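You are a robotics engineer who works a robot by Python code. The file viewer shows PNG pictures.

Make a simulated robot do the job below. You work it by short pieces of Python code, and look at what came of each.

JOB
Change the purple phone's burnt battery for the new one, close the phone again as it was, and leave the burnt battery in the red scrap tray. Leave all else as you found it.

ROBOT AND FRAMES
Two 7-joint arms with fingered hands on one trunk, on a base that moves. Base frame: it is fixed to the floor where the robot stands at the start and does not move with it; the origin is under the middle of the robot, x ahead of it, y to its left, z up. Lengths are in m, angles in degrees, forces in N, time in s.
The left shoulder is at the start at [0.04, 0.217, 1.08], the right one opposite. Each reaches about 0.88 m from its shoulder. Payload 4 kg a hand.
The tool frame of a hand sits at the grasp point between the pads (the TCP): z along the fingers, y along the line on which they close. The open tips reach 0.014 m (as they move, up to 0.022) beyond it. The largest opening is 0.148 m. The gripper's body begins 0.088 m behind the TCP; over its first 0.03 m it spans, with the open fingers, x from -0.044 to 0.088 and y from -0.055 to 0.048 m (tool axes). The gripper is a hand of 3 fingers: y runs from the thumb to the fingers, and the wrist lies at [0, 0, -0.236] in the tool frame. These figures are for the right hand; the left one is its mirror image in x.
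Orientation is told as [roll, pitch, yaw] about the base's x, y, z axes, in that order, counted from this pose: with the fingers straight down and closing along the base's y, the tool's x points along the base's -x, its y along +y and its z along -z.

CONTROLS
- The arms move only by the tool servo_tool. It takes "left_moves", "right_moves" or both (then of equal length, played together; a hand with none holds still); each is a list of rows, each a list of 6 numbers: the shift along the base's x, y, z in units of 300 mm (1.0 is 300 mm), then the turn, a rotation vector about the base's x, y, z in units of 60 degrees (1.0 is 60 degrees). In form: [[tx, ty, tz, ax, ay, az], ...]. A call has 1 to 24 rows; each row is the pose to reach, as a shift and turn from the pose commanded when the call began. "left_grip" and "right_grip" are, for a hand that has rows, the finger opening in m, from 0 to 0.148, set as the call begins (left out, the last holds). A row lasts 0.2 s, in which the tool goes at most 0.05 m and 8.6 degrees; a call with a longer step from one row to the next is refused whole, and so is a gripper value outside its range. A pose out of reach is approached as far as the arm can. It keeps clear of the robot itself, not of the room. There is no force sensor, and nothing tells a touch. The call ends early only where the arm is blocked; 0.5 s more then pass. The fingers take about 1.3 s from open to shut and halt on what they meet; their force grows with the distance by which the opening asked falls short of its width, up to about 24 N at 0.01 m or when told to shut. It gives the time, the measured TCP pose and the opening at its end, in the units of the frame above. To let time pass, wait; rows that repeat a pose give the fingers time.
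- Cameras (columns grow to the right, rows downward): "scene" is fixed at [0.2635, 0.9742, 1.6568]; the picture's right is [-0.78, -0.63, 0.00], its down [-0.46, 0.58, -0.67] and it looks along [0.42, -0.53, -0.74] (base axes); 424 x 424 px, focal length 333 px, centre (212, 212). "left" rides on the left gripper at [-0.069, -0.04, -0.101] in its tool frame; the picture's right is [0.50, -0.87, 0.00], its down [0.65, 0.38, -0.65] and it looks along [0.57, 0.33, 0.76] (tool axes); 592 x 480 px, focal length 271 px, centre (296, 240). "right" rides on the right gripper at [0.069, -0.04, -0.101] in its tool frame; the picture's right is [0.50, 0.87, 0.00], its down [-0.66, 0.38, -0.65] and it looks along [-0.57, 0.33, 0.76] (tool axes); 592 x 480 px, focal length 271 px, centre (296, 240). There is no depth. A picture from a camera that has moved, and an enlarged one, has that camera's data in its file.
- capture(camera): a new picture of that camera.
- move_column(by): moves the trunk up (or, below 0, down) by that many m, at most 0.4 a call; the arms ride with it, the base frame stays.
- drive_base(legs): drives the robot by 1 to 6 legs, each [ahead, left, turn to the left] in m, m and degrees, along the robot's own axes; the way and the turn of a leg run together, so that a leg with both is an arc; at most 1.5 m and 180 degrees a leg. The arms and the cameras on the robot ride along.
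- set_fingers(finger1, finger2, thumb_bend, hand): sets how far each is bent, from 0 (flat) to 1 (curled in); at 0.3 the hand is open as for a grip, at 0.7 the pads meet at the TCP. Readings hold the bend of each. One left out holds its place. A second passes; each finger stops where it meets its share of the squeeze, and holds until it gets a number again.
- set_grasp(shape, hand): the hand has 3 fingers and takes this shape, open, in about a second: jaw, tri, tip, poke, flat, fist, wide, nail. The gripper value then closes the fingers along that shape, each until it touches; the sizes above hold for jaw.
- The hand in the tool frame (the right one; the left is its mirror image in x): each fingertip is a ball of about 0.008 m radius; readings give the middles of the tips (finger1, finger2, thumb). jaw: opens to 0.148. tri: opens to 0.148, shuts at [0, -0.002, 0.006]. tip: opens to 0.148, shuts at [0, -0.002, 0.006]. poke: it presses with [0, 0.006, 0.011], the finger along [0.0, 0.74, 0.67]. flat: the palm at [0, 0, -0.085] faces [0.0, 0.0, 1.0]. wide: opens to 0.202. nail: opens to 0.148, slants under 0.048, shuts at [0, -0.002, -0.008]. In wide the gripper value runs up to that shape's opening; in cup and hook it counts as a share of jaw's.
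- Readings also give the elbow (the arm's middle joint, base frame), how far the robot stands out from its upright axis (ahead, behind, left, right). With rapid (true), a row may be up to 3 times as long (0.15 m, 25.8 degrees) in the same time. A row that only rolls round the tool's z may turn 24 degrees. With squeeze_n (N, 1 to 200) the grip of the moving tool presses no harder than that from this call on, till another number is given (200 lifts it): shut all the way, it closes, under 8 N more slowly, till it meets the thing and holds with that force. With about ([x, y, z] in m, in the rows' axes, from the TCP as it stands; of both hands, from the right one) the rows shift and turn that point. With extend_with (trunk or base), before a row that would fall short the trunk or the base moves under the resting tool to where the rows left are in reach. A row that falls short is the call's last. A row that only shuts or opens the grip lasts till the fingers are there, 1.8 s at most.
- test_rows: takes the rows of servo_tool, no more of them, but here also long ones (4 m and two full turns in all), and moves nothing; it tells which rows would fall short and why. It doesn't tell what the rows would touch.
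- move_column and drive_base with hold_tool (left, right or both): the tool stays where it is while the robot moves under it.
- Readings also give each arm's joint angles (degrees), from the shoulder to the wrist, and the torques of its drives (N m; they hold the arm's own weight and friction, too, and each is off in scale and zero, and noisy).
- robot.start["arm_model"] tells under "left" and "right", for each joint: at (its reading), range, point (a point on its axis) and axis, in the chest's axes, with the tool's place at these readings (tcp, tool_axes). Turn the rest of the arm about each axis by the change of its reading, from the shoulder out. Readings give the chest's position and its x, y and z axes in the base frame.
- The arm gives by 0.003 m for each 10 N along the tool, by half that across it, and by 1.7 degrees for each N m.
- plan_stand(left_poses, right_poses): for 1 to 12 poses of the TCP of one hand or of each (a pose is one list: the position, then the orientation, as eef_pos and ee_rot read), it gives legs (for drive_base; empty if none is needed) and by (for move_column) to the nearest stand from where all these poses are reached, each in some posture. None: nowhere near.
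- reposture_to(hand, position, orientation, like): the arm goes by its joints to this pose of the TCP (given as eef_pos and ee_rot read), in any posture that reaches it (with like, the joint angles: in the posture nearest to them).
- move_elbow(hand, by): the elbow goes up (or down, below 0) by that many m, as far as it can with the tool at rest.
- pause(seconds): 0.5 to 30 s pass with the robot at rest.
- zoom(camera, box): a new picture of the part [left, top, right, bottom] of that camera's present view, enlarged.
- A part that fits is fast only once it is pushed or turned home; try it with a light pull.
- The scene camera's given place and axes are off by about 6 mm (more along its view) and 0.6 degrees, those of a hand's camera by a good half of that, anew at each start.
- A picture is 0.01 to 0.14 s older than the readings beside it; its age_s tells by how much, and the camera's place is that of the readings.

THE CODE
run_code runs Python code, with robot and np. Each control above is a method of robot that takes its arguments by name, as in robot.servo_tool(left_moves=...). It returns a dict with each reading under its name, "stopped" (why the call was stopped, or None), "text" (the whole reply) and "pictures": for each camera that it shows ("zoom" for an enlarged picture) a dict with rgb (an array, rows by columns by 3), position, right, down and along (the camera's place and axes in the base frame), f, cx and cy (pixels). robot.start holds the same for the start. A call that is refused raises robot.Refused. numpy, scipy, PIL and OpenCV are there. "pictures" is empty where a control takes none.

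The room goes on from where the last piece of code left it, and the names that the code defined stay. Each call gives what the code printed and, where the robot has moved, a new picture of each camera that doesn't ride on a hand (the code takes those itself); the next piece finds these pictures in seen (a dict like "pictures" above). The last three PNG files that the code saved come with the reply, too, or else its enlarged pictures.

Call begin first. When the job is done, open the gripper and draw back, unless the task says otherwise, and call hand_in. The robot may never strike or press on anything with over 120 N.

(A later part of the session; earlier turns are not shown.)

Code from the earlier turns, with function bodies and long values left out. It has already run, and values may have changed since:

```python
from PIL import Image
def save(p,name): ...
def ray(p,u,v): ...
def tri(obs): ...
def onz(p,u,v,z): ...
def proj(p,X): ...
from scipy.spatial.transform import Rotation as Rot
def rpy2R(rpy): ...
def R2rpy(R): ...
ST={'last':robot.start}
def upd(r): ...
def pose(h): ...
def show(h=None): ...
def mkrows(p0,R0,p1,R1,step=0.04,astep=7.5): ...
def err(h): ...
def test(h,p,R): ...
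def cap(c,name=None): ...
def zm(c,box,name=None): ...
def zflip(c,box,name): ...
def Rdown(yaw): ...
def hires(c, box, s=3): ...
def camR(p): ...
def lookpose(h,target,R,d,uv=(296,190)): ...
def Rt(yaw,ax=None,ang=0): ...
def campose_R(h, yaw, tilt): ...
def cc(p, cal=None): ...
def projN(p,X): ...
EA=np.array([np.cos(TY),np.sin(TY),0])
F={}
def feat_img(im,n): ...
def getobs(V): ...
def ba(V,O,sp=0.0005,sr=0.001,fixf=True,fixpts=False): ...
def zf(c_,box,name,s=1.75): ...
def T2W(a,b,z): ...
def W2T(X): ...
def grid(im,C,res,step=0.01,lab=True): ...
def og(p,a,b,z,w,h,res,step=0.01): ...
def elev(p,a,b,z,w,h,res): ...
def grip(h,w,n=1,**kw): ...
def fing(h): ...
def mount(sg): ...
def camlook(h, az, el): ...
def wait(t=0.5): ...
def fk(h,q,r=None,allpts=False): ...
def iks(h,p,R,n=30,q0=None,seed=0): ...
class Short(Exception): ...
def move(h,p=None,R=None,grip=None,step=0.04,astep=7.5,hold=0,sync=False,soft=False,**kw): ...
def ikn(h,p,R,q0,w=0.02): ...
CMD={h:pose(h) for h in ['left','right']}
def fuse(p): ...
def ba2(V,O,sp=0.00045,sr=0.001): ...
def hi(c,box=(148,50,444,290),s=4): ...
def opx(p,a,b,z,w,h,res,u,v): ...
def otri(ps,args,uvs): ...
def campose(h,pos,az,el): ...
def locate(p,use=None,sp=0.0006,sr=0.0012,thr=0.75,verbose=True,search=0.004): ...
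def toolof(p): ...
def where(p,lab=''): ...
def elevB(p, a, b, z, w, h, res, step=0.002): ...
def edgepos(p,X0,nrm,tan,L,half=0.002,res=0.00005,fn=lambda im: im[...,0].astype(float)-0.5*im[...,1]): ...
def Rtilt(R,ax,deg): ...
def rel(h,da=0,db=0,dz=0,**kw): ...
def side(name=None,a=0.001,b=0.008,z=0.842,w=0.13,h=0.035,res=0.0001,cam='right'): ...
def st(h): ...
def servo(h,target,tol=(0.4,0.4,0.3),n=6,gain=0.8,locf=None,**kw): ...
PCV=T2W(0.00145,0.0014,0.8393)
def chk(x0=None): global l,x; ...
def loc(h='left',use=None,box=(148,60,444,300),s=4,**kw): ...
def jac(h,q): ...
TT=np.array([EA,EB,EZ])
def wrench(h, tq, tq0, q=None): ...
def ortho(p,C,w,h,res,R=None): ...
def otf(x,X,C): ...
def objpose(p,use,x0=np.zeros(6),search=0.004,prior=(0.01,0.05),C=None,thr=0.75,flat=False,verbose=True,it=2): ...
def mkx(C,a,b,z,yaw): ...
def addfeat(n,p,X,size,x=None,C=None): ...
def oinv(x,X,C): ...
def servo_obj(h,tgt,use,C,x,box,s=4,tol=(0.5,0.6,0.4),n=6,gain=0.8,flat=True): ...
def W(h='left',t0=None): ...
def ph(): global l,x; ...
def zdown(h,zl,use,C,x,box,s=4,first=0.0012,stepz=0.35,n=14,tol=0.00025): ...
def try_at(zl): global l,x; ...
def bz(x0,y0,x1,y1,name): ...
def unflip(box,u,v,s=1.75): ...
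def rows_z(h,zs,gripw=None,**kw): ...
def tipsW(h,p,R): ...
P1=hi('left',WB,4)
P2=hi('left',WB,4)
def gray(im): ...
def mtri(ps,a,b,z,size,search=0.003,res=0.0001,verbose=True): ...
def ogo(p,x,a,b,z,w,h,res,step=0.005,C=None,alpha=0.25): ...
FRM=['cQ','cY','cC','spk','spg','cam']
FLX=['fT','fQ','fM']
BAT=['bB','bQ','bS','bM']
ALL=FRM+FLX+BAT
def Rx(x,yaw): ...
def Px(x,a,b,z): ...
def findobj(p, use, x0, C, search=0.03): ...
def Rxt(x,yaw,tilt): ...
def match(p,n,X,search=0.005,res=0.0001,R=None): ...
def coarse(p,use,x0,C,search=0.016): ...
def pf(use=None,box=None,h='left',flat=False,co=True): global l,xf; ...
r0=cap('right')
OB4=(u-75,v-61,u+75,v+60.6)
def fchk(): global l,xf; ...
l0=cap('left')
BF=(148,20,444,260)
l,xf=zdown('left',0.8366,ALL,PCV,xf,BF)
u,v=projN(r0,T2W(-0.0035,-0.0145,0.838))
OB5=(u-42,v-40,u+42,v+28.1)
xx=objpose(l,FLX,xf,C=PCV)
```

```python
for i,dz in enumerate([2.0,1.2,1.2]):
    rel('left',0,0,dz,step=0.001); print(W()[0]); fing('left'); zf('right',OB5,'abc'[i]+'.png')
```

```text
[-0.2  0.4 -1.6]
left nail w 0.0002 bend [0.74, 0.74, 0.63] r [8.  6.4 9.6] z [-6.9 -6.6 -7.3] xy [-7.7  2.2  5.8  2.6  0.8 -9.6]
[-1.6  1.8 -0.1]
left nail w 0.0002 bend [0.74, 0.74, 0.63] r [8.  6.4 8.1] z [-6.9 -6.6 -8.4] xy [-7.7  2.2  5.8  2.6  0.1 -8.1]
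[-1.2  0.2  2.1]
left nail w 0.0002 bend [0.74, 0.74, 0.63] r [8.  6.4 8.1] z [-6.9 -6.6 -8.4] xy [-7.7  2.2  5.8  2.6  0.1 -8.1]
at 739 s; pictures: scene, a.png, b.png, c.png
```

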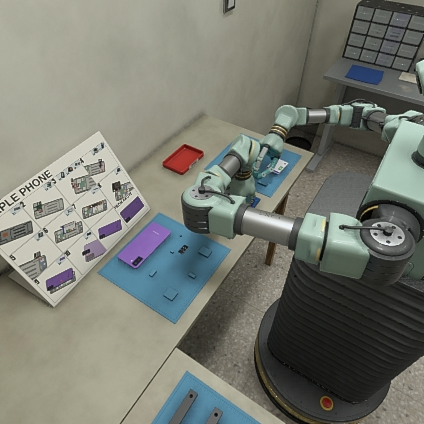

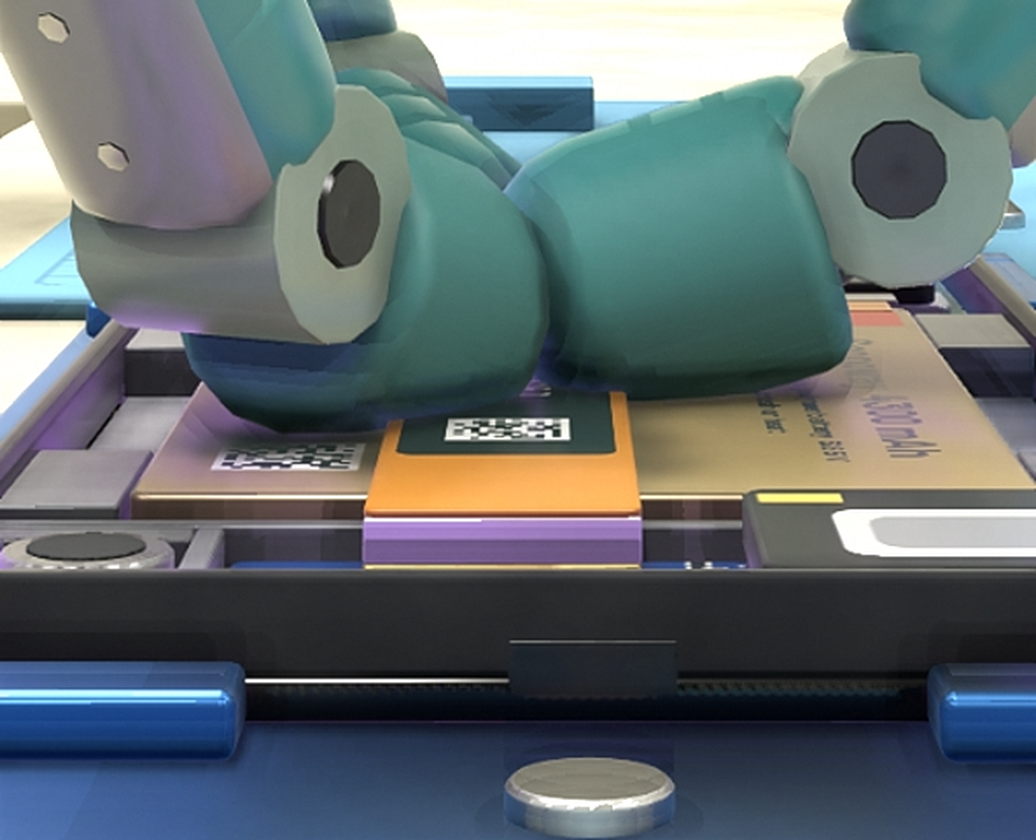

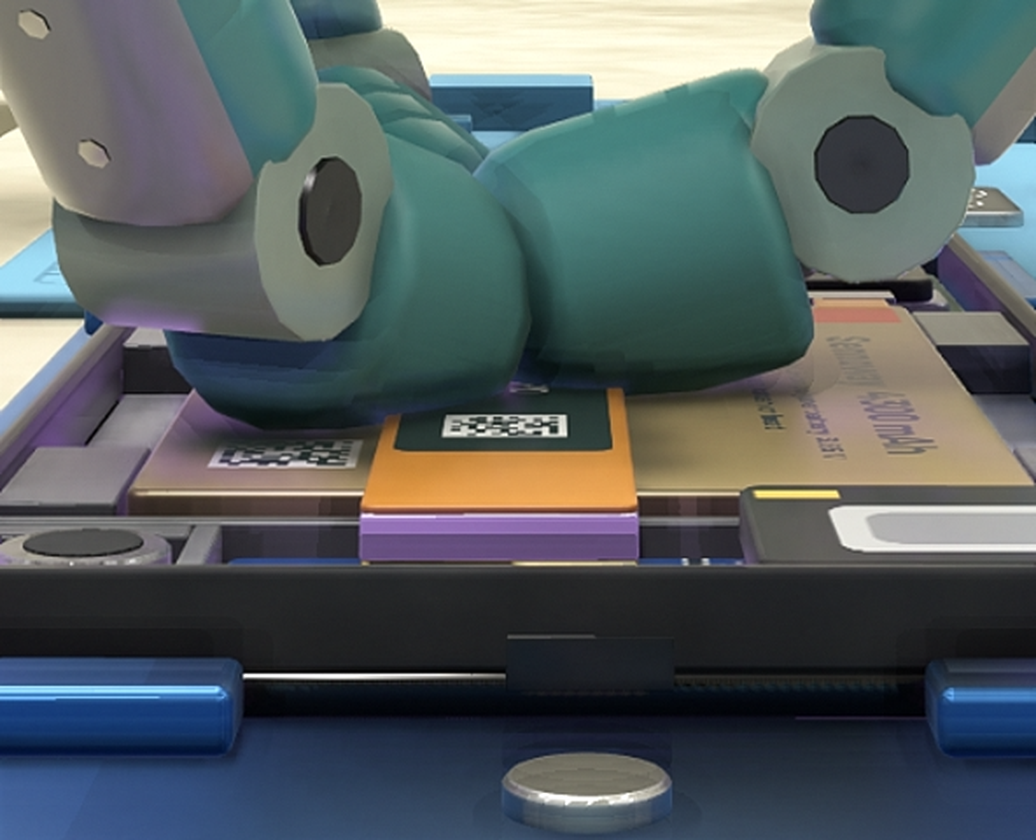

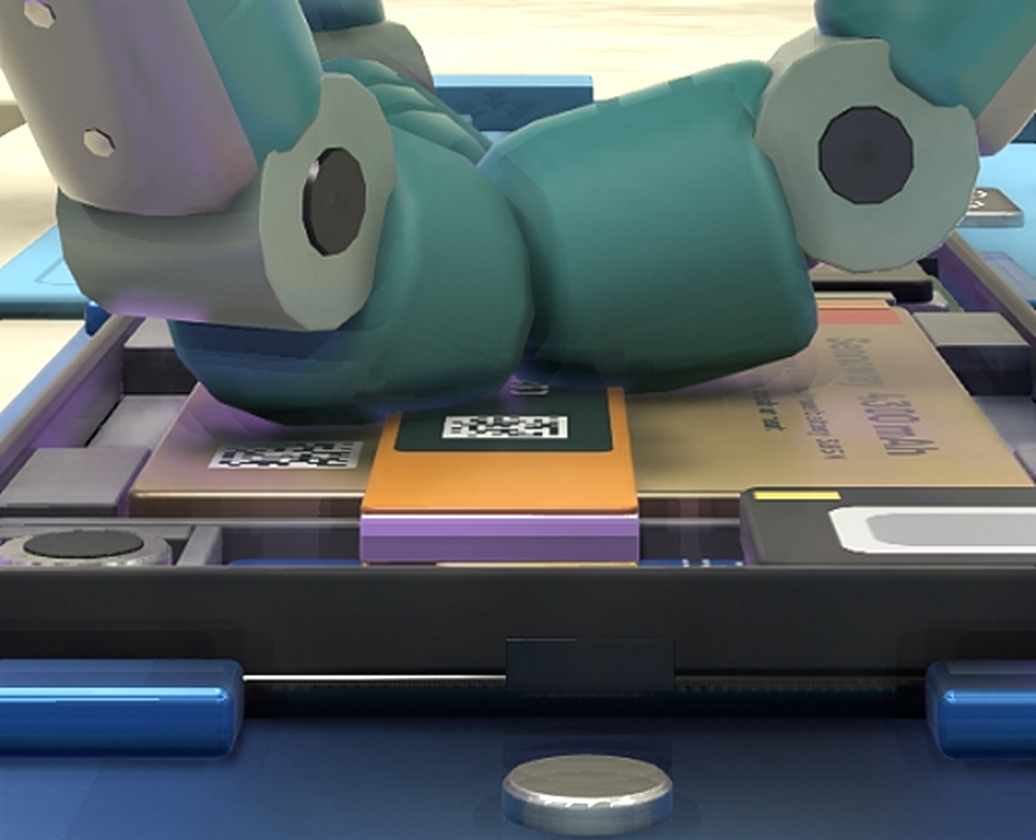

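```python
pf(use=['cQ','cam','bS','fT','cC'],flat=True,co=False)
rel('left',0,0,1.5,step=0.001); print(W()[0]); fing('left'); pf(use=['cQ','cam','bS','fT','cC'],flat=True,co=False); zf('right',OB5,'a.png')
Image.fromarray(l['rgb']).save('l.png')
```

```text
obj ['cQ', 'bS', 'fT'] at [  1.93   2.14 839.72] shift [0.48 0.74 0.42] yaw,pitch,roll [ 0.06 -0.    0.  ] res 0.28
   in obj [ -7.78 -14.09 839.23] [ 0.23 -0.13 95.61] cmd [ -6.4 -14.1 839.5] F [-1.2  0.2  2.1]
[-0.1  0.5  2.1]
left nail w 0.0002 bend [0.74, 0.74, 0.63] r [8.  6.4 8.1] z [-6.9 -6.6 -8.4] xy [-7.7  2.2  5.8  2.6  0.1 -8.1]
obj ['cQ', 'bS', 'fT'] at [  1.53   1.66 840.51] shift [0.08 0.26 1.21] yaw,pitch,roll [ 0.02 -0.    0.  ] res 0.09
   in obj [ -7.59 -14.5  841.62] [ 0.24 -0.07 95.62] cmd [ -6.4 -14.1 841. ] F [-0.1  0.5  2.1]
at 740 s; pictures: scene, a.png, l.png
```

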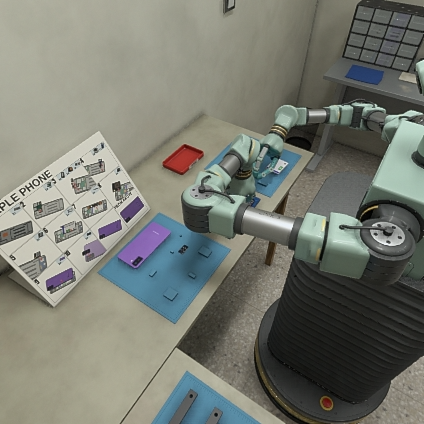

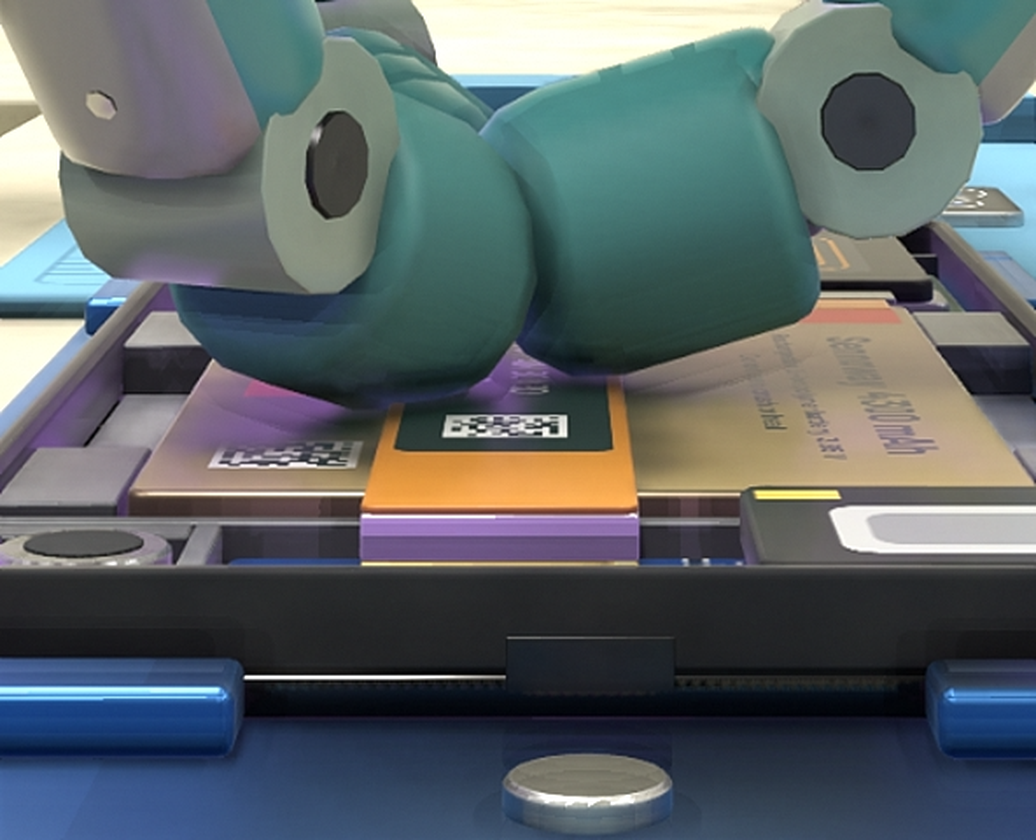

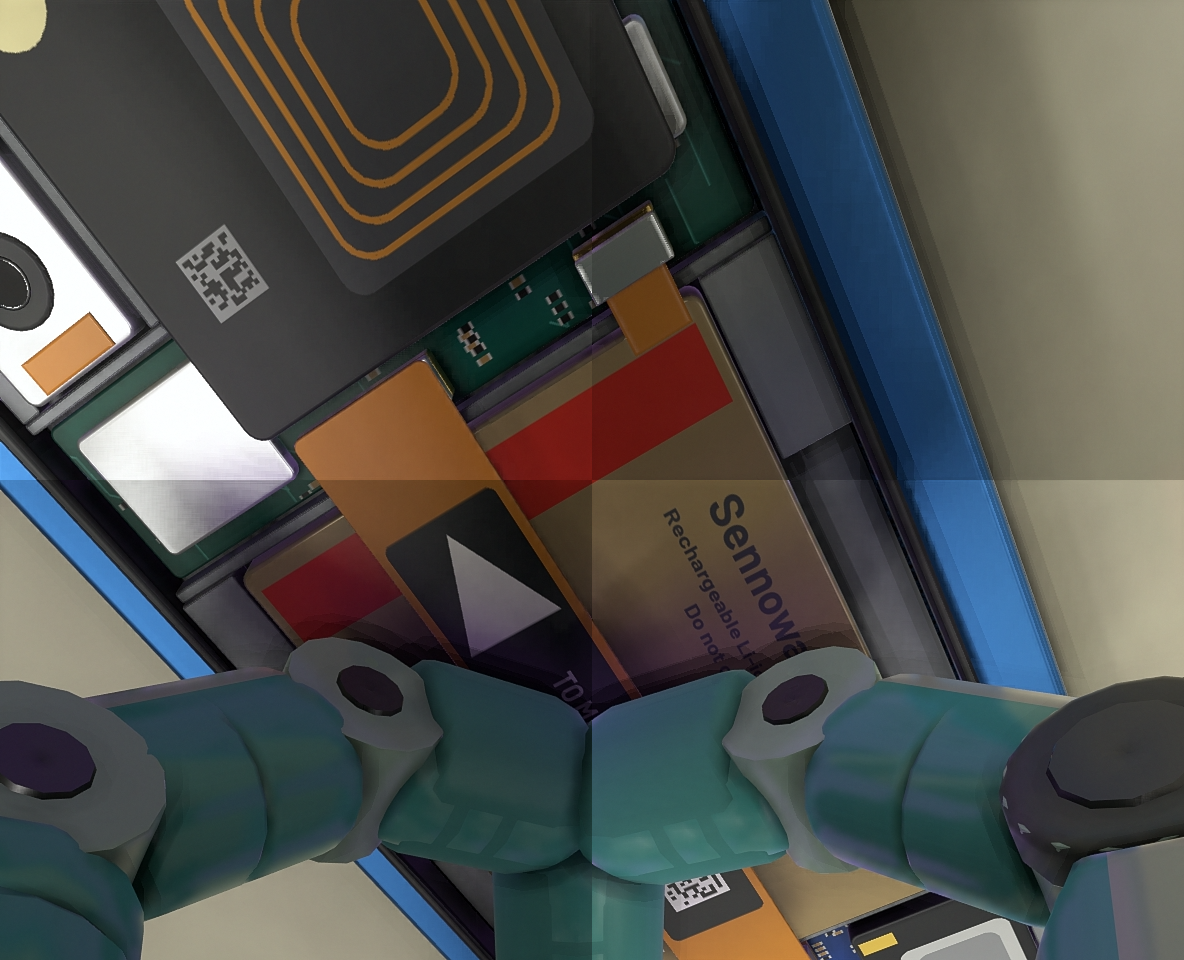

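```python
rel('left',0,0,30)
upd(robot.set_grasp(shape='jaw',hand='left'))
pl,Rl=campose('left',T2W(-0.0035,0.185,0.878),276,-8); print(W2T(pl)*1000,R2rpy(Rl)); print(test('left',pl,Rl))
move('left',T2W(0,0.03,0.905),grip=0.0)
move('left',pl,Rl); print(ST['last']['left_joint angles'])
Rg=Rtilt(Rdown(6),EA,3.0); print(R2rpy(Rg))
print(test('right',T2W(-0.0035,-0.05,0.865),Rg))
```

```text
[ -3.4668  56.957  890.2895] [ 37.8286  46.7286 142.8411]
every row is in reach
left fingertips at the last pose, as now bent (base frame): [[0.609, 0.398, 0.854], [0.685, 0.339, 0.957], [0.748, 0.413, 0.854]]
[50.1, 47.2, -56.0, 108.4, -92.6, 67.0, 53.2]
[3. 0. 6.]
every row is in reach
right fingertips at the last pose, as now bent (base frame): [[0.687, 0.284, 0.859], [0.697, 0.285, 0.859], [0.693, 0.276, 0.859]]
at 747 s; pictures: scene
```

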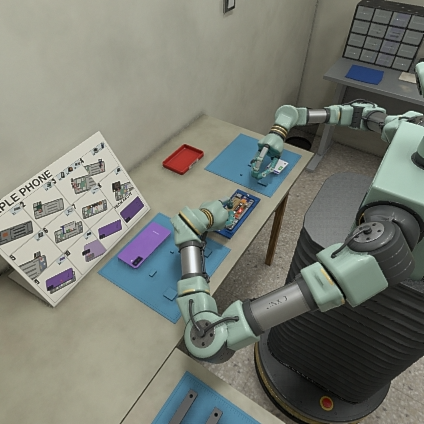

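```python
Rg=Rtilt(Rdown(6),EA,2.5)
move('right',T2W(-0.0035,-0.075,0.885),Rg)
upd(robot.set_grasp(shape='nail',hand='right'))
move('right',T2W(-0.0035,-0.0513,0.858),Rg,grip=0.023); wait(); fing('right')
r0=cap('right'); Image.fromarray(r0['rgb']).resize((1184,960),Image.LANCZOS).save('r.png')
for n in ALL: print(n,np.round(projN(r0,otf(xf,F[n],PCV))),end=' ')
l0=cap('left'); u,v=projN(l0,T2W(-0.0035,-0.03,0.840)); LB=(u-60,v-48.6,u+60,v+48.7); zf('left',LB,'a.png')
```

```text
right nail w 0.0513 bend [0.62, 0.63, 0.47] r [30.2 30.  39.3] z [-6.5 -7.4  2.7] xy [ 26.3  14.9 -26.   14.9   0.1 -39.3]
cQ [438. 264.] cY [464. 274.] cC [419. 286.] spk [270. 221.] spg [246. 226.] cam [471. 251.] fT [391. 247.] fQ [324. 215.] fM [358. 232.] bB [381. 217.] bQ [330. 190.] bS [351. 267.] bM [298. 245.]
at 753 s; pictures: scene, r.png, a.png
```

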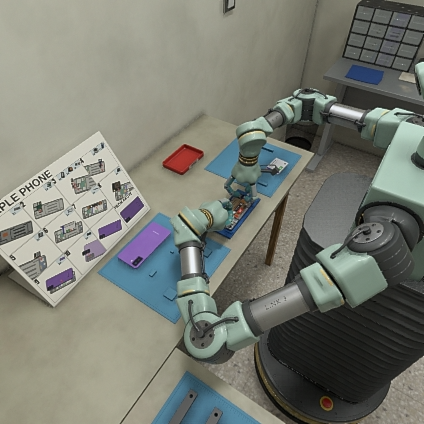

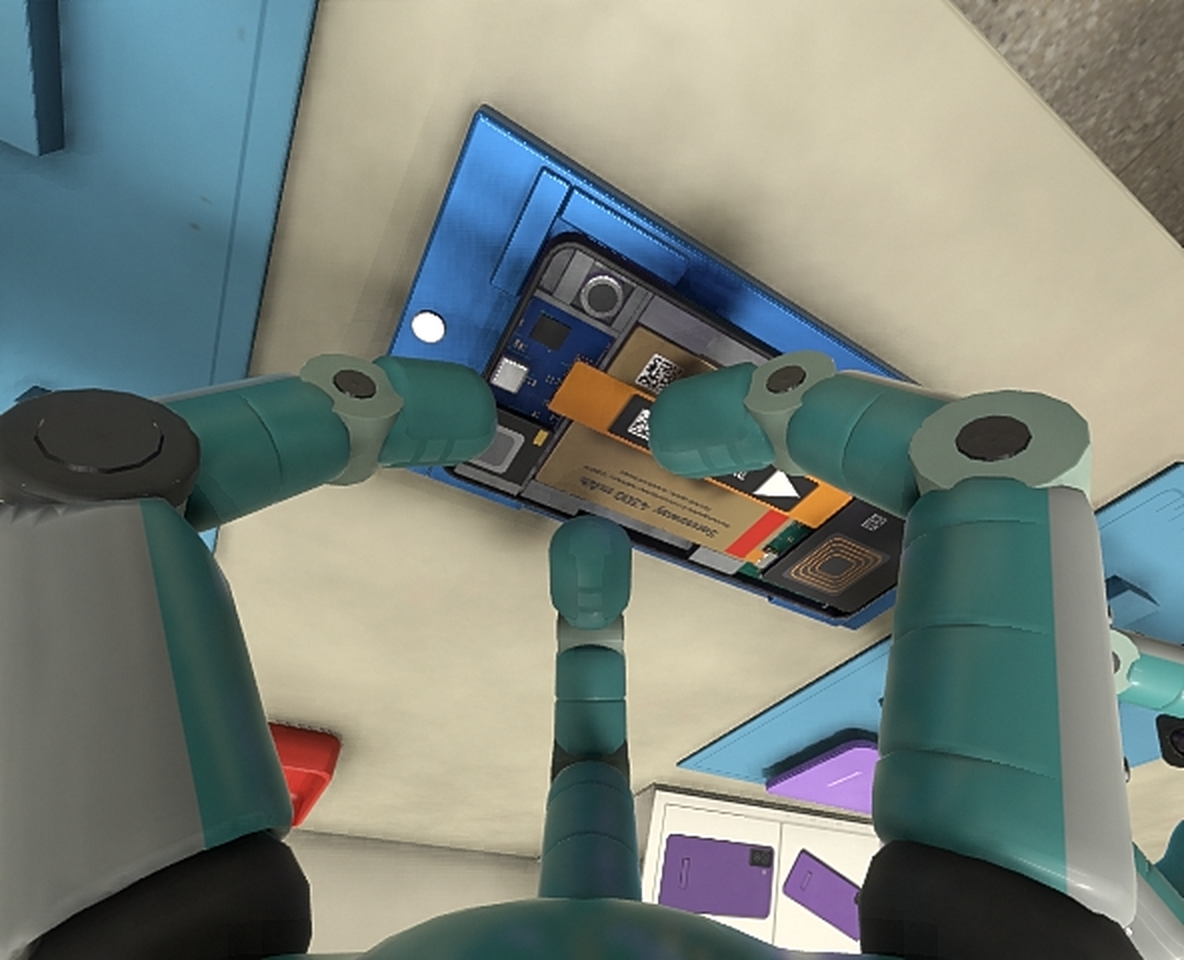

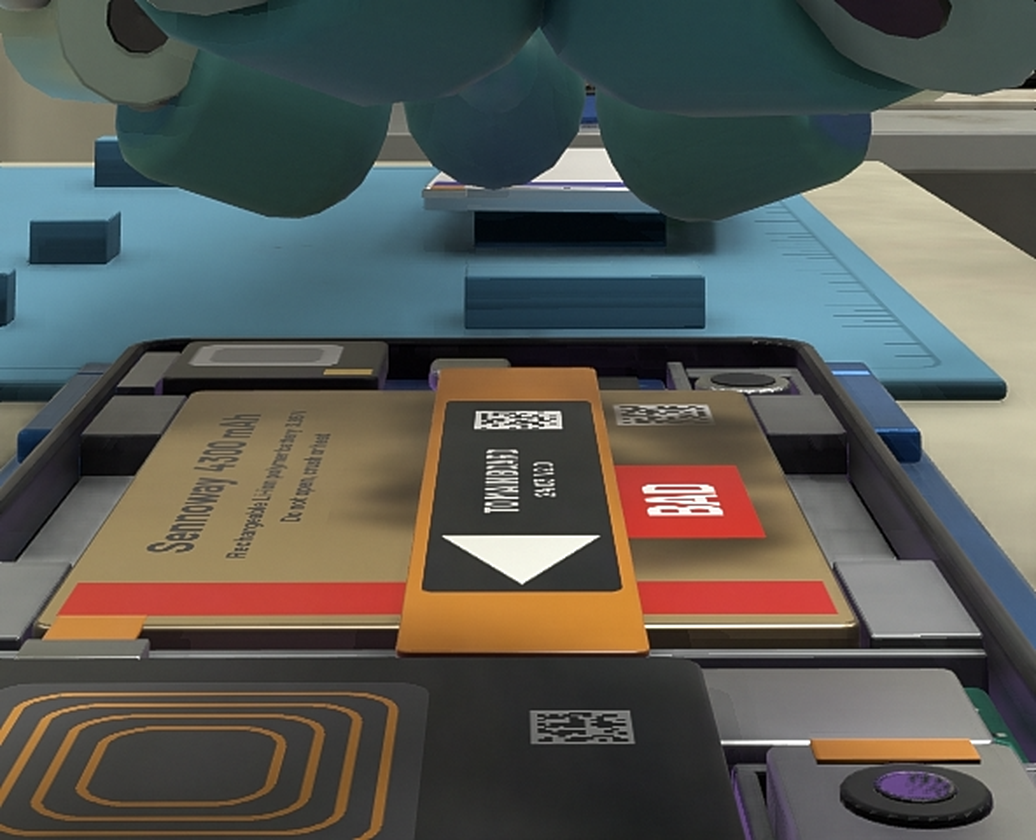

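```python
xP=mkx(PCV,0.1477,0.0947,0.8295,-91.5)
def hometri(a,b,z,size,ps=None):
    Xw=W2T(otf(xP,T2W(a/1000,b/1000,z/1000),PCV))*1000
    X,obs=mtri(ps or [P1,P2],*Xw,size,search=0.002)
    return None if X is None else oinv(xP,X,PCV)
NF={'vib':(-26.7,-63.8,835.7,0.008),'k1':(-6.0,-72.5,833.6,0.005),'k2':(1.5,-66.5,833.6,0.004),'k3':(-14.5,-66.5,834.3,0.005),'k4':(5.2,-59.5,833.6,0.004),'k5':(8.2,30.6,833.6,0.005),'k6':(16.8,29.2,833.6,0.004),'usb':(1.5,-73,835.5,0.007)}
for n,v in NF.items():
    print(n,end=' '); X=hometri(*v)
    if X is not None: print('   home',np.round(W2T(X)*1000,2)); addfeat(n,P1,X,v[3],xP,PCV)
wait(); fing('right')
r=hi('right',(148,100,444,340),4)
for n in ['vib','k1','k2','k3','k4','usb','bQ','bM','bS','fT','fQ','cC','spg','SR']:
    X=otf(xf,F[n],PCV) if n[0]!='S' else F[n]; uv,s=match(r,n,X,search=0.003)
    print(n,round(float(s),2),None if uv is None else np.round(TT@(onz(cc(r),*uv,X[2])-X)*1000,2))
```

```text
vib [ 83.28 124.54 825.95] [0. 0.] [0.85]
   home [-26.69 -63.78 835.75]
k1 [ 74.27 104.06 823.96] [0.08 0.08] [0.97]
   home [ -5.99 -72.25 833.76]
k2 [ 79.95  96.43 823.98] [0.02 0.02] [0.77]
   home [  1.49 -66.37 833.78]
k3 [ 80.84 112.34 825.49] [0.08 0.08] [0.88]
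   home [-14.43 -65.9  835.29]
k4 no match
k5 no match
k6 [175.33  78.68 824.05] [0.14 0.14] [0.89]
   home [ 16.74  29.44 833.85]
usb [ 73.51  96.61 826.15] [0.01 0.01] [0.88]
   home [  1.48 -72.82 835.95]
right nail w 0.0251 bend [0.71, 0.71, 0.56] r [17.1 17.3 21. ] z [ -8.3 -10.2  -8.9] xy [ 14.3   9.4 -15.    8.7   0.3 -21. ]
vib 0.8 [-0.35  0.77  0.  ]
k1 0.89 [-0.7   0.73  0.  ]
k2 0.92 [-0.78  0.69  0.  ]
k3 0.7 [-0.47 -0.29  0.  ]
Traceback (most recent call last):
  File "code150", line 13, in <module>
    X=otf(xf,F[n],PCV) if n[0]!='S' else F[n]; uv,s=match(r,n,X,search=0.003)
             ~^^^
KeyError: 'k4'
at 754 s; pictures: scene, 2103_zoom.png, 2104_zoom.png, 2105_zoom.png
```

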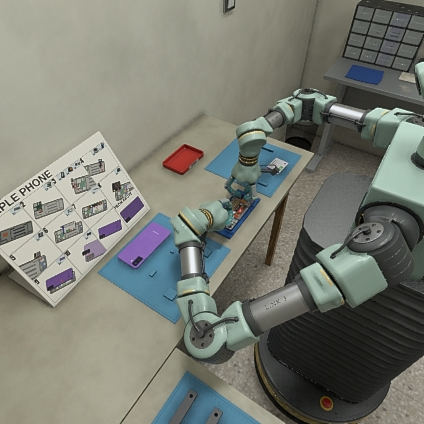

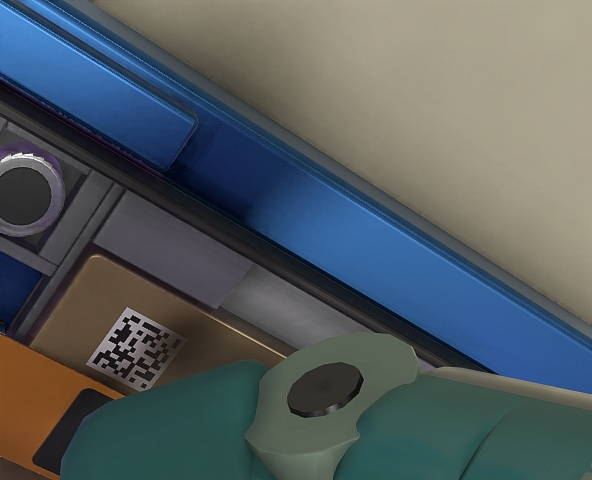

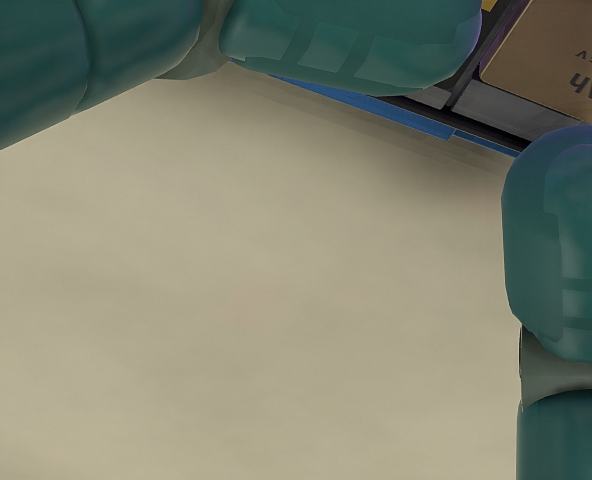

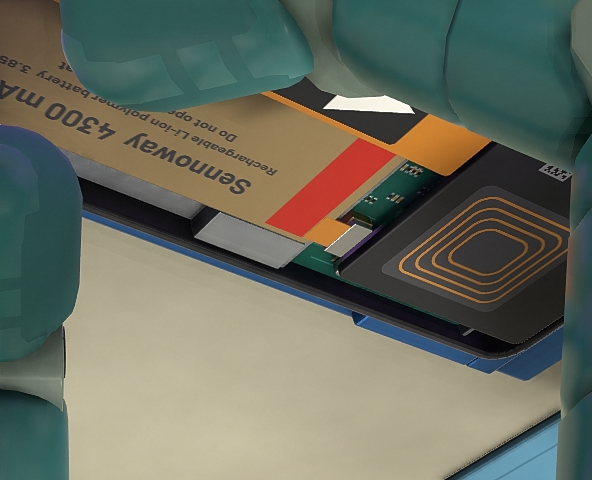

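```python
move('right',T2W(-0.0035,-0.0513,0.846),Rg,step=0.006); wait(); fing('right')
BR=(148,100,444,340)
r=hi('right',BR,4); xf[2]=0
for n in ['vib','k1','k2','k3','k6','usb','bQ','bM','bS','fT','fQ','cC','cQ','spg','spk','SR']:
    X=otf(xf,F[n],PCV) if n[0]!='S' else F[n]; uv,s=match(r,n,X,search=0.003)
    print(n,round(float(s),2),None if uv is None else np.round(TT@(onz(cc(r),*uv,X[2])-X)*1000,2))
Image.fromarray(r['rgb']).save('r.png'); zf('left',LB,'a.png')
```

```text
right nail w 0.0224 bend [0.7, 0.69, 0.57] r [19.5 20.5 20.5] z [-8.8 -7.8 -7.9] xy [ 16.2  10.8 -17.6  10.5  -0.2 -20.5]
vib 0.81 [0.39 0.86 0.  ]
k1 0.46 [-0.9   0.61  0.  ]
k2 0.45 [2.81 1.32 0.  ]
k3 0.71 [ 0.34 -0.24  0.  ]
k6 0.0 None
usb 0.0 None
bQ 0.27 [0.38 0.82 0.  ]
bM 0.0 None
bS 0.97 [0.62 1.31 0.  ]
fT 0.99 [0.45 1.34 0.  ]
fQ 0.33 [0.56 1.01 0.  ]
cC 0.82 [0.51 1.6  0.  ]
cQ 0.31 [0.64 1.36 0.  ]
spg 0.66 [0.81 0.89 0.  ]
spk 0.6 [0.63 0.91 0.  ]
SR 0.6 [ 0.14 -0.02  0.  ]
at 756 s; pictures: scene, r.png, a.png
```

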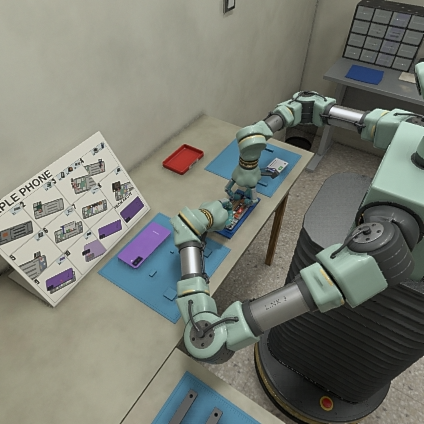

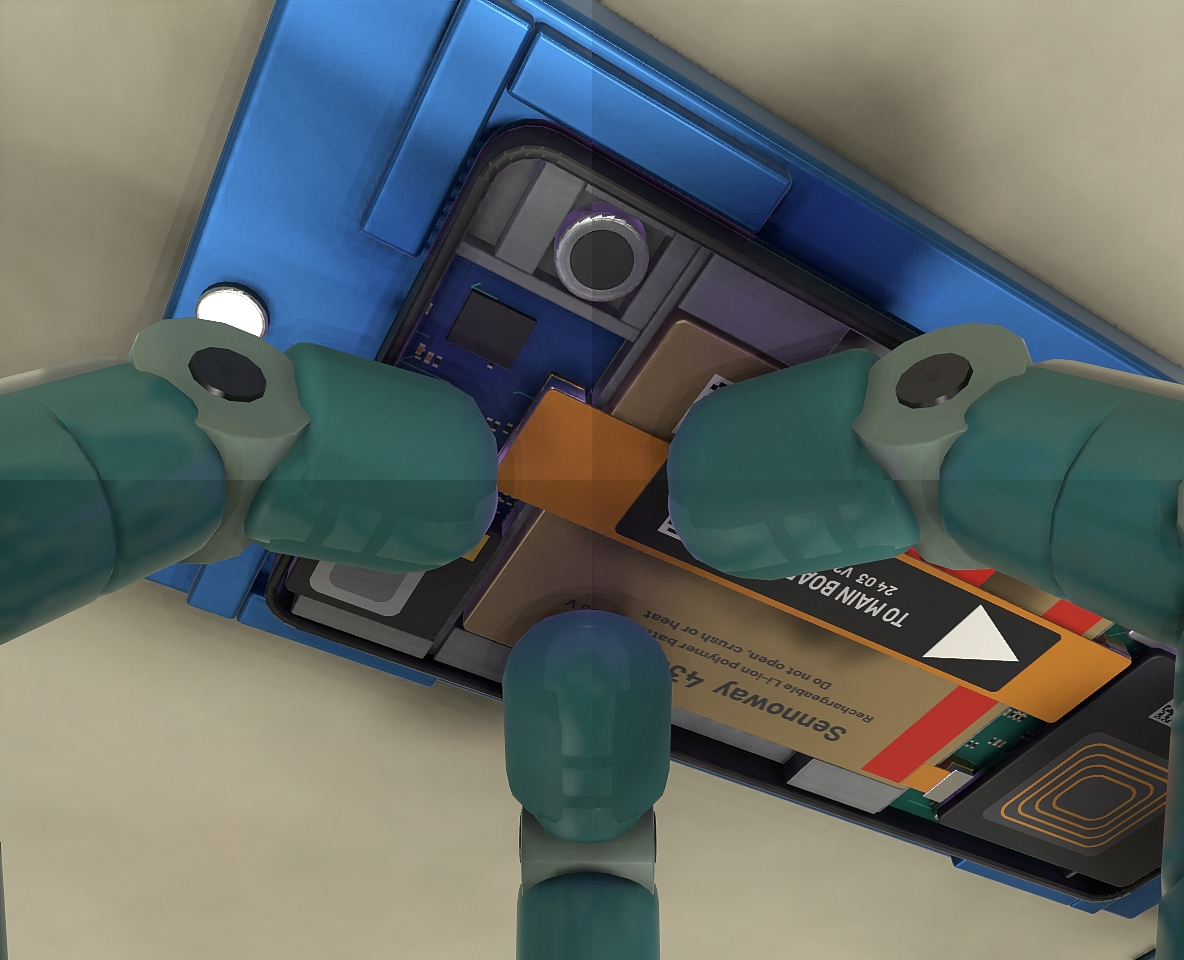

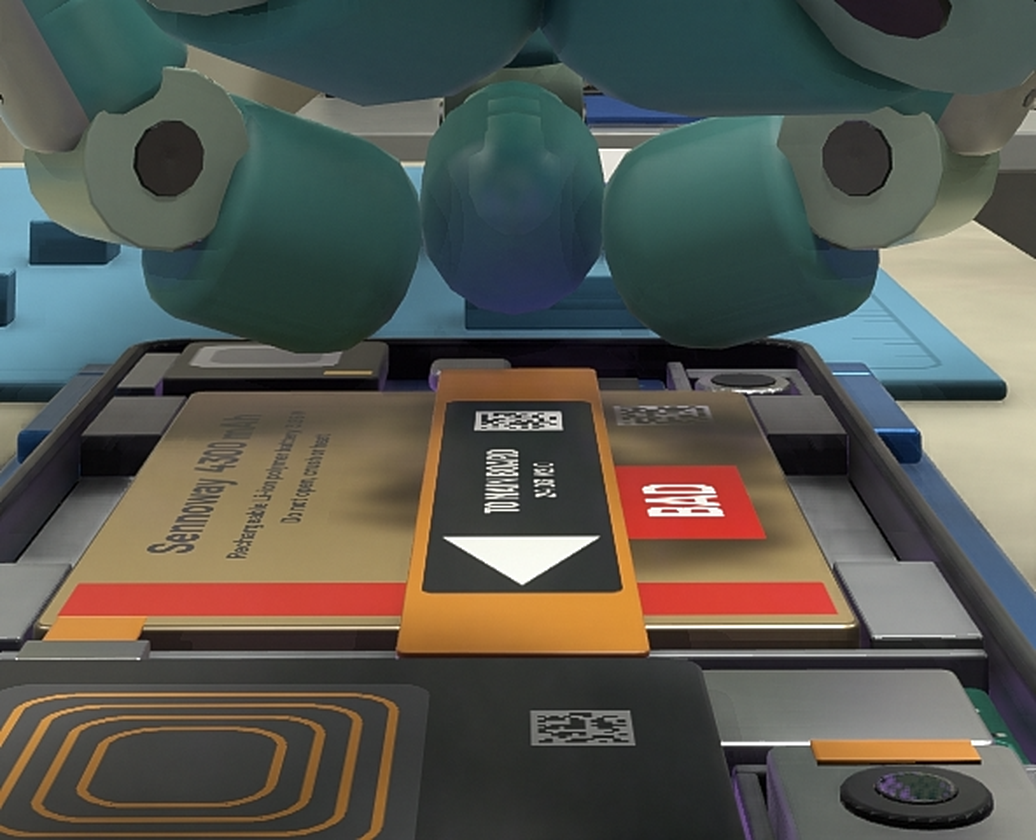

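```python
UR=['vib','bS','fT','cC','fM']
def WR(): return W('right',TQR)[0]
def pr_(use=None,flat=True,box=None):
    global xf,r
    r=hi('right',box or BR,4); xf=objpose(r,use or UR,xf,C=PCV,flat=flat,verbose=False); t,R=toolof(r)
    ti=W2T(oinv(xf,t,PCV))*1000
    print('   in obj',np.round(ti,2),np.round(R2rpy(Rot.from_rotvec(xf[3:]).inv().as_matrix()@R),2),'cmd',np.round(W2T(CMD['right'][0])*1000,1),'F',WR()); return ti
r,xf=servo_obj('right',(-0.0035,-0.0513,0.8425),UR,PCV,xf,BR,tol=(0.5,0.7,1.0),n=4)
TQR=list(ST['last']['right_joint torques'])
r,xf=zdown('right',0.8375,UR,PCV,xf,BR); print(WR())
for i in range(5):
    rel('right',0,0,-0.6); wait(); pr_()
    if WR()[2]<-2.0: break
fing('right')
u,v=projN(l0,T2W(-0.0035,-0.045,0.840)); LB2=(u-36,v-29.2,u+36,v+29.2); zf('left',LB2,'a.png')
```

```text
in obj [ -2.92 -53.77 845.9 ] yaw [ 2.17 -0.25  6.24] cmd [ -3.5 -51.3 846. ]
in obj [ -4.01 -50.98 842.6 ] yaw [ 2.2  -0.25  6.25] cmd [ -3.97 -49.32 843.28]
in obj [ -3.37 -51.65 842.47] yaw [ 2.12 -0.3   6.24] cmd [ -3.56 -49.32 843.28]
in obj [ -3.79 -50.17 837.58] steps 3
[-1.8  0.3 -1.2]
   in obj [ -3.74 -50.17 837.63] [ 2.19 -0.29  6.26] cmd [ -3.6 -49.3 838. ] F [-0.2 -0.6  0.4]
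   in obj [ -3.05 -50.91 836.49] [ 2.12 -0.22  6.23] cmd [ -3.6 -49.3 837.4] F [-2.6 -0.5 -0.9]
   in obj [ -2.65 -50.53 836.15] [ 2.12 -0.22  6.23] cmd [ -3.6 -49.3 836.8] F [-0.8  0.3 -0.1]
   in obj [ -2.44 -50.26 836.02] [ 2.13 -0.25  6.23] cmd [ -3.6 -49.3 836.2] F [-0.5  0.3 -1.2]
   in obj [ -2.62 -49.07 835.74] [ 2.22 -0.33  6.26] cmd [ -3.6 -49.3 835.6] F [-2.4 -0.6 -1.3]
right nail w 0.0224 bend [0.7, 0.69, 0.57] r [19.5 20.5 20.1] z [-8.8 -7.8 -8.2] xy [ 16.2  10.8 -17.6  10.5  -0.3 -20.1]
at 766 s; pictures: scene, a.png
```

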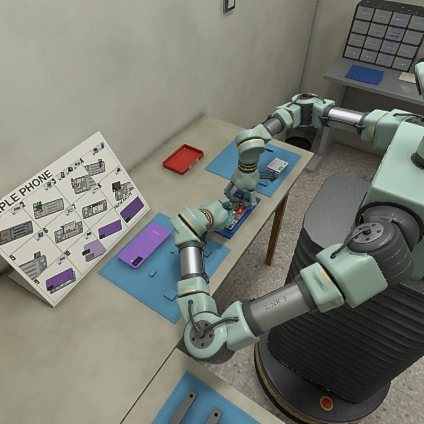

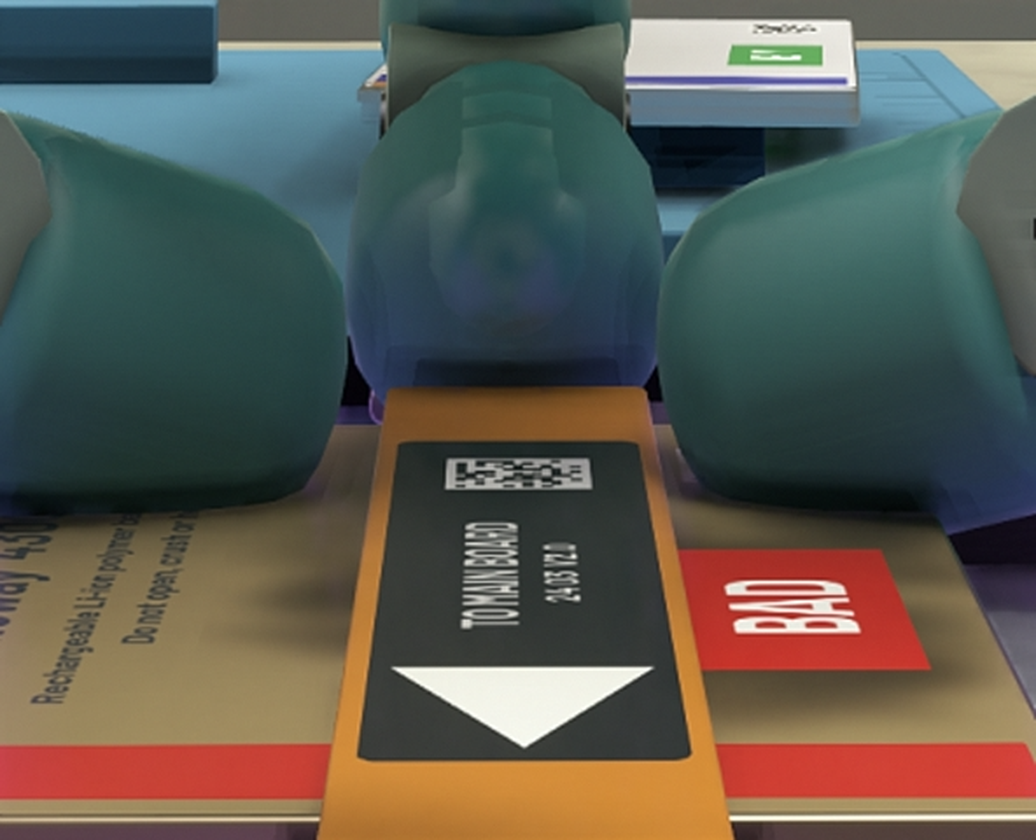

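```python
rel('right',0,-0.6,-0.8); wait(); pr_(); fing('right')
grip('right',0,n=2,squeeze_n=5); fing('right'); pr_(); zf('left',LB2,'a.png')
Image.fromarray(r['rgb']).save('r.png')
```

```text
in obj [ -3.38 -50.38 835.56] [ 2.16 -0.36  6.29] cmd [ -3.6 -49.9 834.8] F [-1.8 -1.3 -2.3]
right nail w 0.0224 bend [0.7, 0.7, 0.57] r [19.5 20.5 18.9] z [-8.8 -7.8 -7.6] xy [ 16.2  10.8 -17.6  10.5  -0.4 -18.9]
right nail w 0.0184 bend [0.71, 0.71, 0.58] r [16.1 17.8 17.8] z [-8.2 -8.7 -8. ] xy [ 13.7   8.4 -14.7  10.    0.5 -17.8]
   in obj [ -3.53 -50.51 835.24] [ 2.2  -0.33  6.27] cmd [ -3.6 -49.9 834.8] F [-0.3  0.9 -4.8]
at 768 s; pictures: scene, a.png, r.png
```

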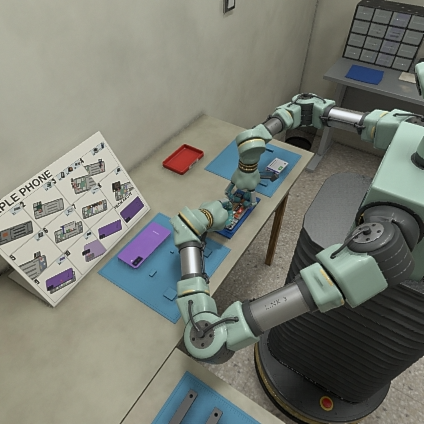

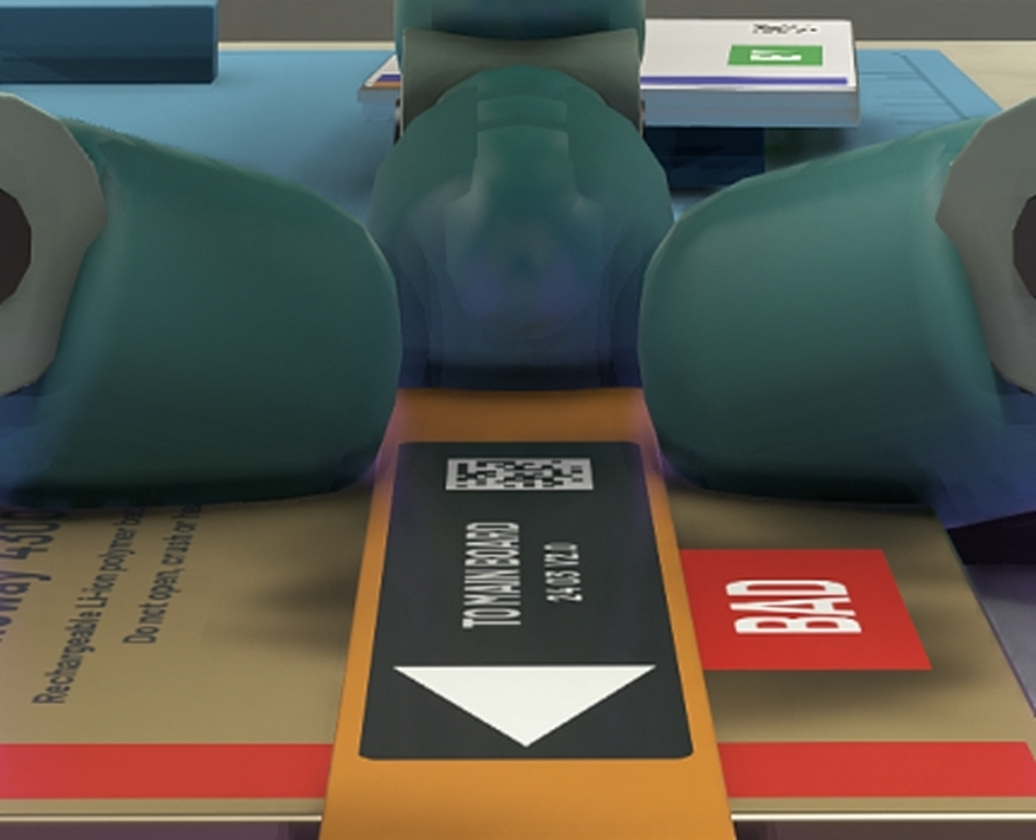

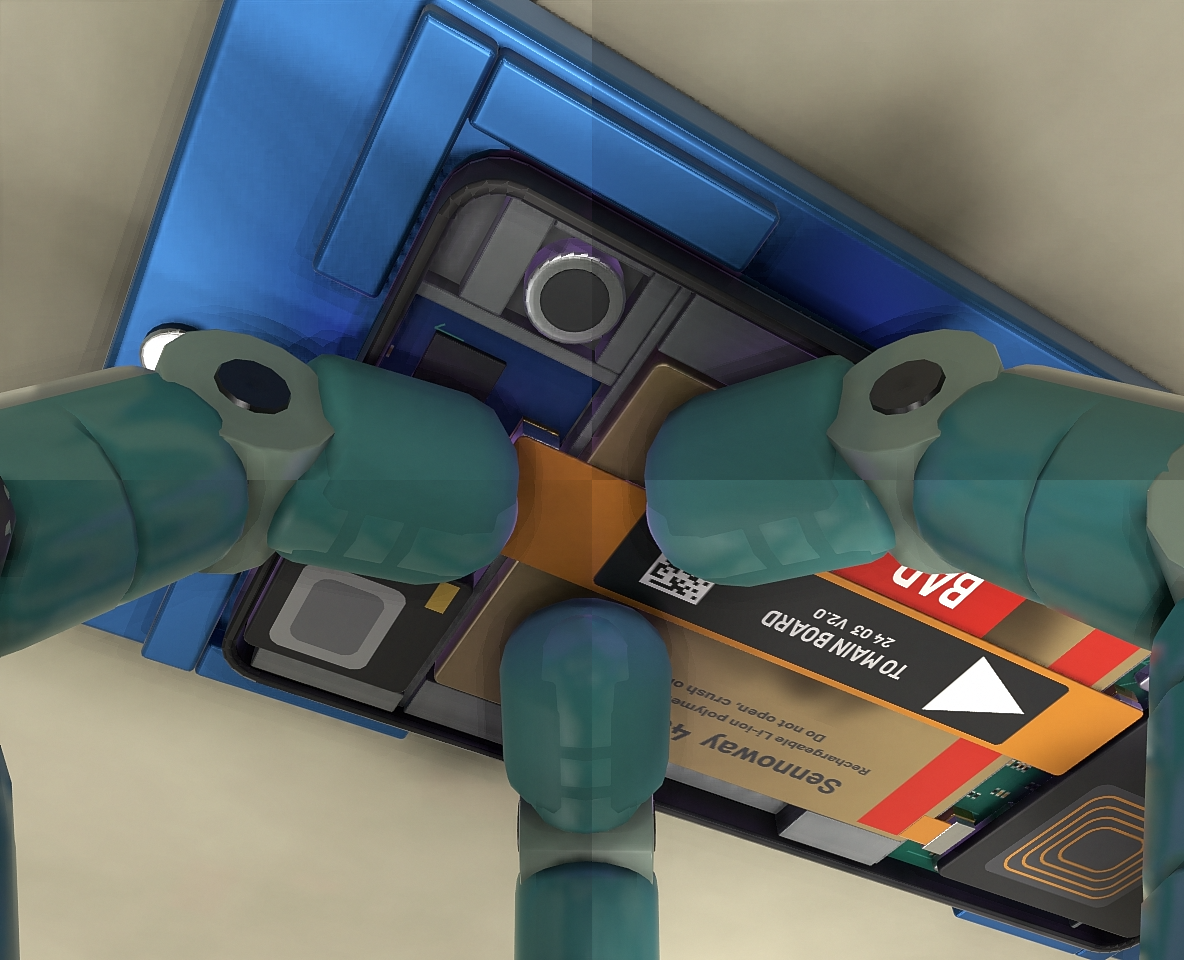

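```python
UF=['vib','spg','spk','cC','bS']
def both():
    global r,xf,xx
    r=hi('right',BR,4); xf=objpose(r,UF,xf,C=PCV,thr=0.7); t,R=toolof(r); print('   tcp in frame',np.round(W2T(oinv(xf,t,PCV))*1000,2),'F',WR())
    d=[]
    for n in ['fT','fM']:
        X=otf(xf,F[n],PCV); uv,s=match(r,n,X,search=0.008); d.append((n,round(float(s),2),None if uv is None else np.round(TT@(onz(cc(r),*uv,X[2])-X)*1000,2)))
    print('   ',d); fing('right')
for i,dz in enumerate([2.0,1.0,1.0]):
    rel('right',0,0,dz,step=0.001); both(); zf('left',LB,'abc'[i]+'.png')
```

```text
obj ['vib', 'spg', 'spk', 'cC', 'bS'] at [  2.86   1.98 839.68] shift [1.41 0.58 0.38] yaw,pitch,roll [ 0.09 -0.12  0.03] res 0.19
   tcp in frame [ -3.49 -50.66 835.43] F [ 1.   0.1 -1.9]
    [('fT', 0.99, array([-0.06, -0.  ,  0.  ])), ('fM', 0.96, array([0.02, 0.04, 0.  ]))]
right nail w 0.0184 bend [0.71, 0.71, 0.58] r [16.1 17.8 17.8] z [-8.2 -8.7 -8. ] xy [ 13.7   8.4 -14.7  10.    0.5 -17.8]
obj ['vib', 'spg', 'spk', 'cC', 'bS'] at [  1.64   2.63 839.66] shift [0.19 1.23 0.36] yaw,pitch,roll [ 0.13  0.1  -0.51] res 0.2
   tcp in frame [ -3.45 -50.72 835.56] F [-1.6  0.7  2.1]
    [('fT', 0.99, array([-0.11, -0.02,  0.  ])), ('fM', 0.95, array([0.02, 0.03, 0.  ]))]
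right nail w 0.0183 bend [0.71, 0.71, 0.58] r [16.1 17.  17.8] z [-8.2 -9.1 -8. ] xy [ 13.7   8.4 -14.8   8.3   0.5 -17.8]
obj ['vib', 'spg', 'spk', 'cC', 'bS'] at [  1.59   2.67 839.7 ] shift [0.14 1.27 0.4 ] yaw,pitch,roll [ 0.17  0.09 -0.67] res 0.2
   tcp in frame [ -3.44 -50.74 835.57] F [ 1.1 -0.7  1.2]
    [('fT', 0.99, array([-0.12,  0.  ,  0.  ])), ('fM', 0.93, array([0.02, 0.04, 0.  ]))]
right nail w 0.0183 bend [0.71, 0.71, 0.58] r [16.1 17.  17.8] z [-8.2 -9.1 -8. ] xy [ 13.7   8.4 -14.8   8.3   0.5 -17.8]
at 771 s; pictures: scene, a.png, b.png, c.png
```

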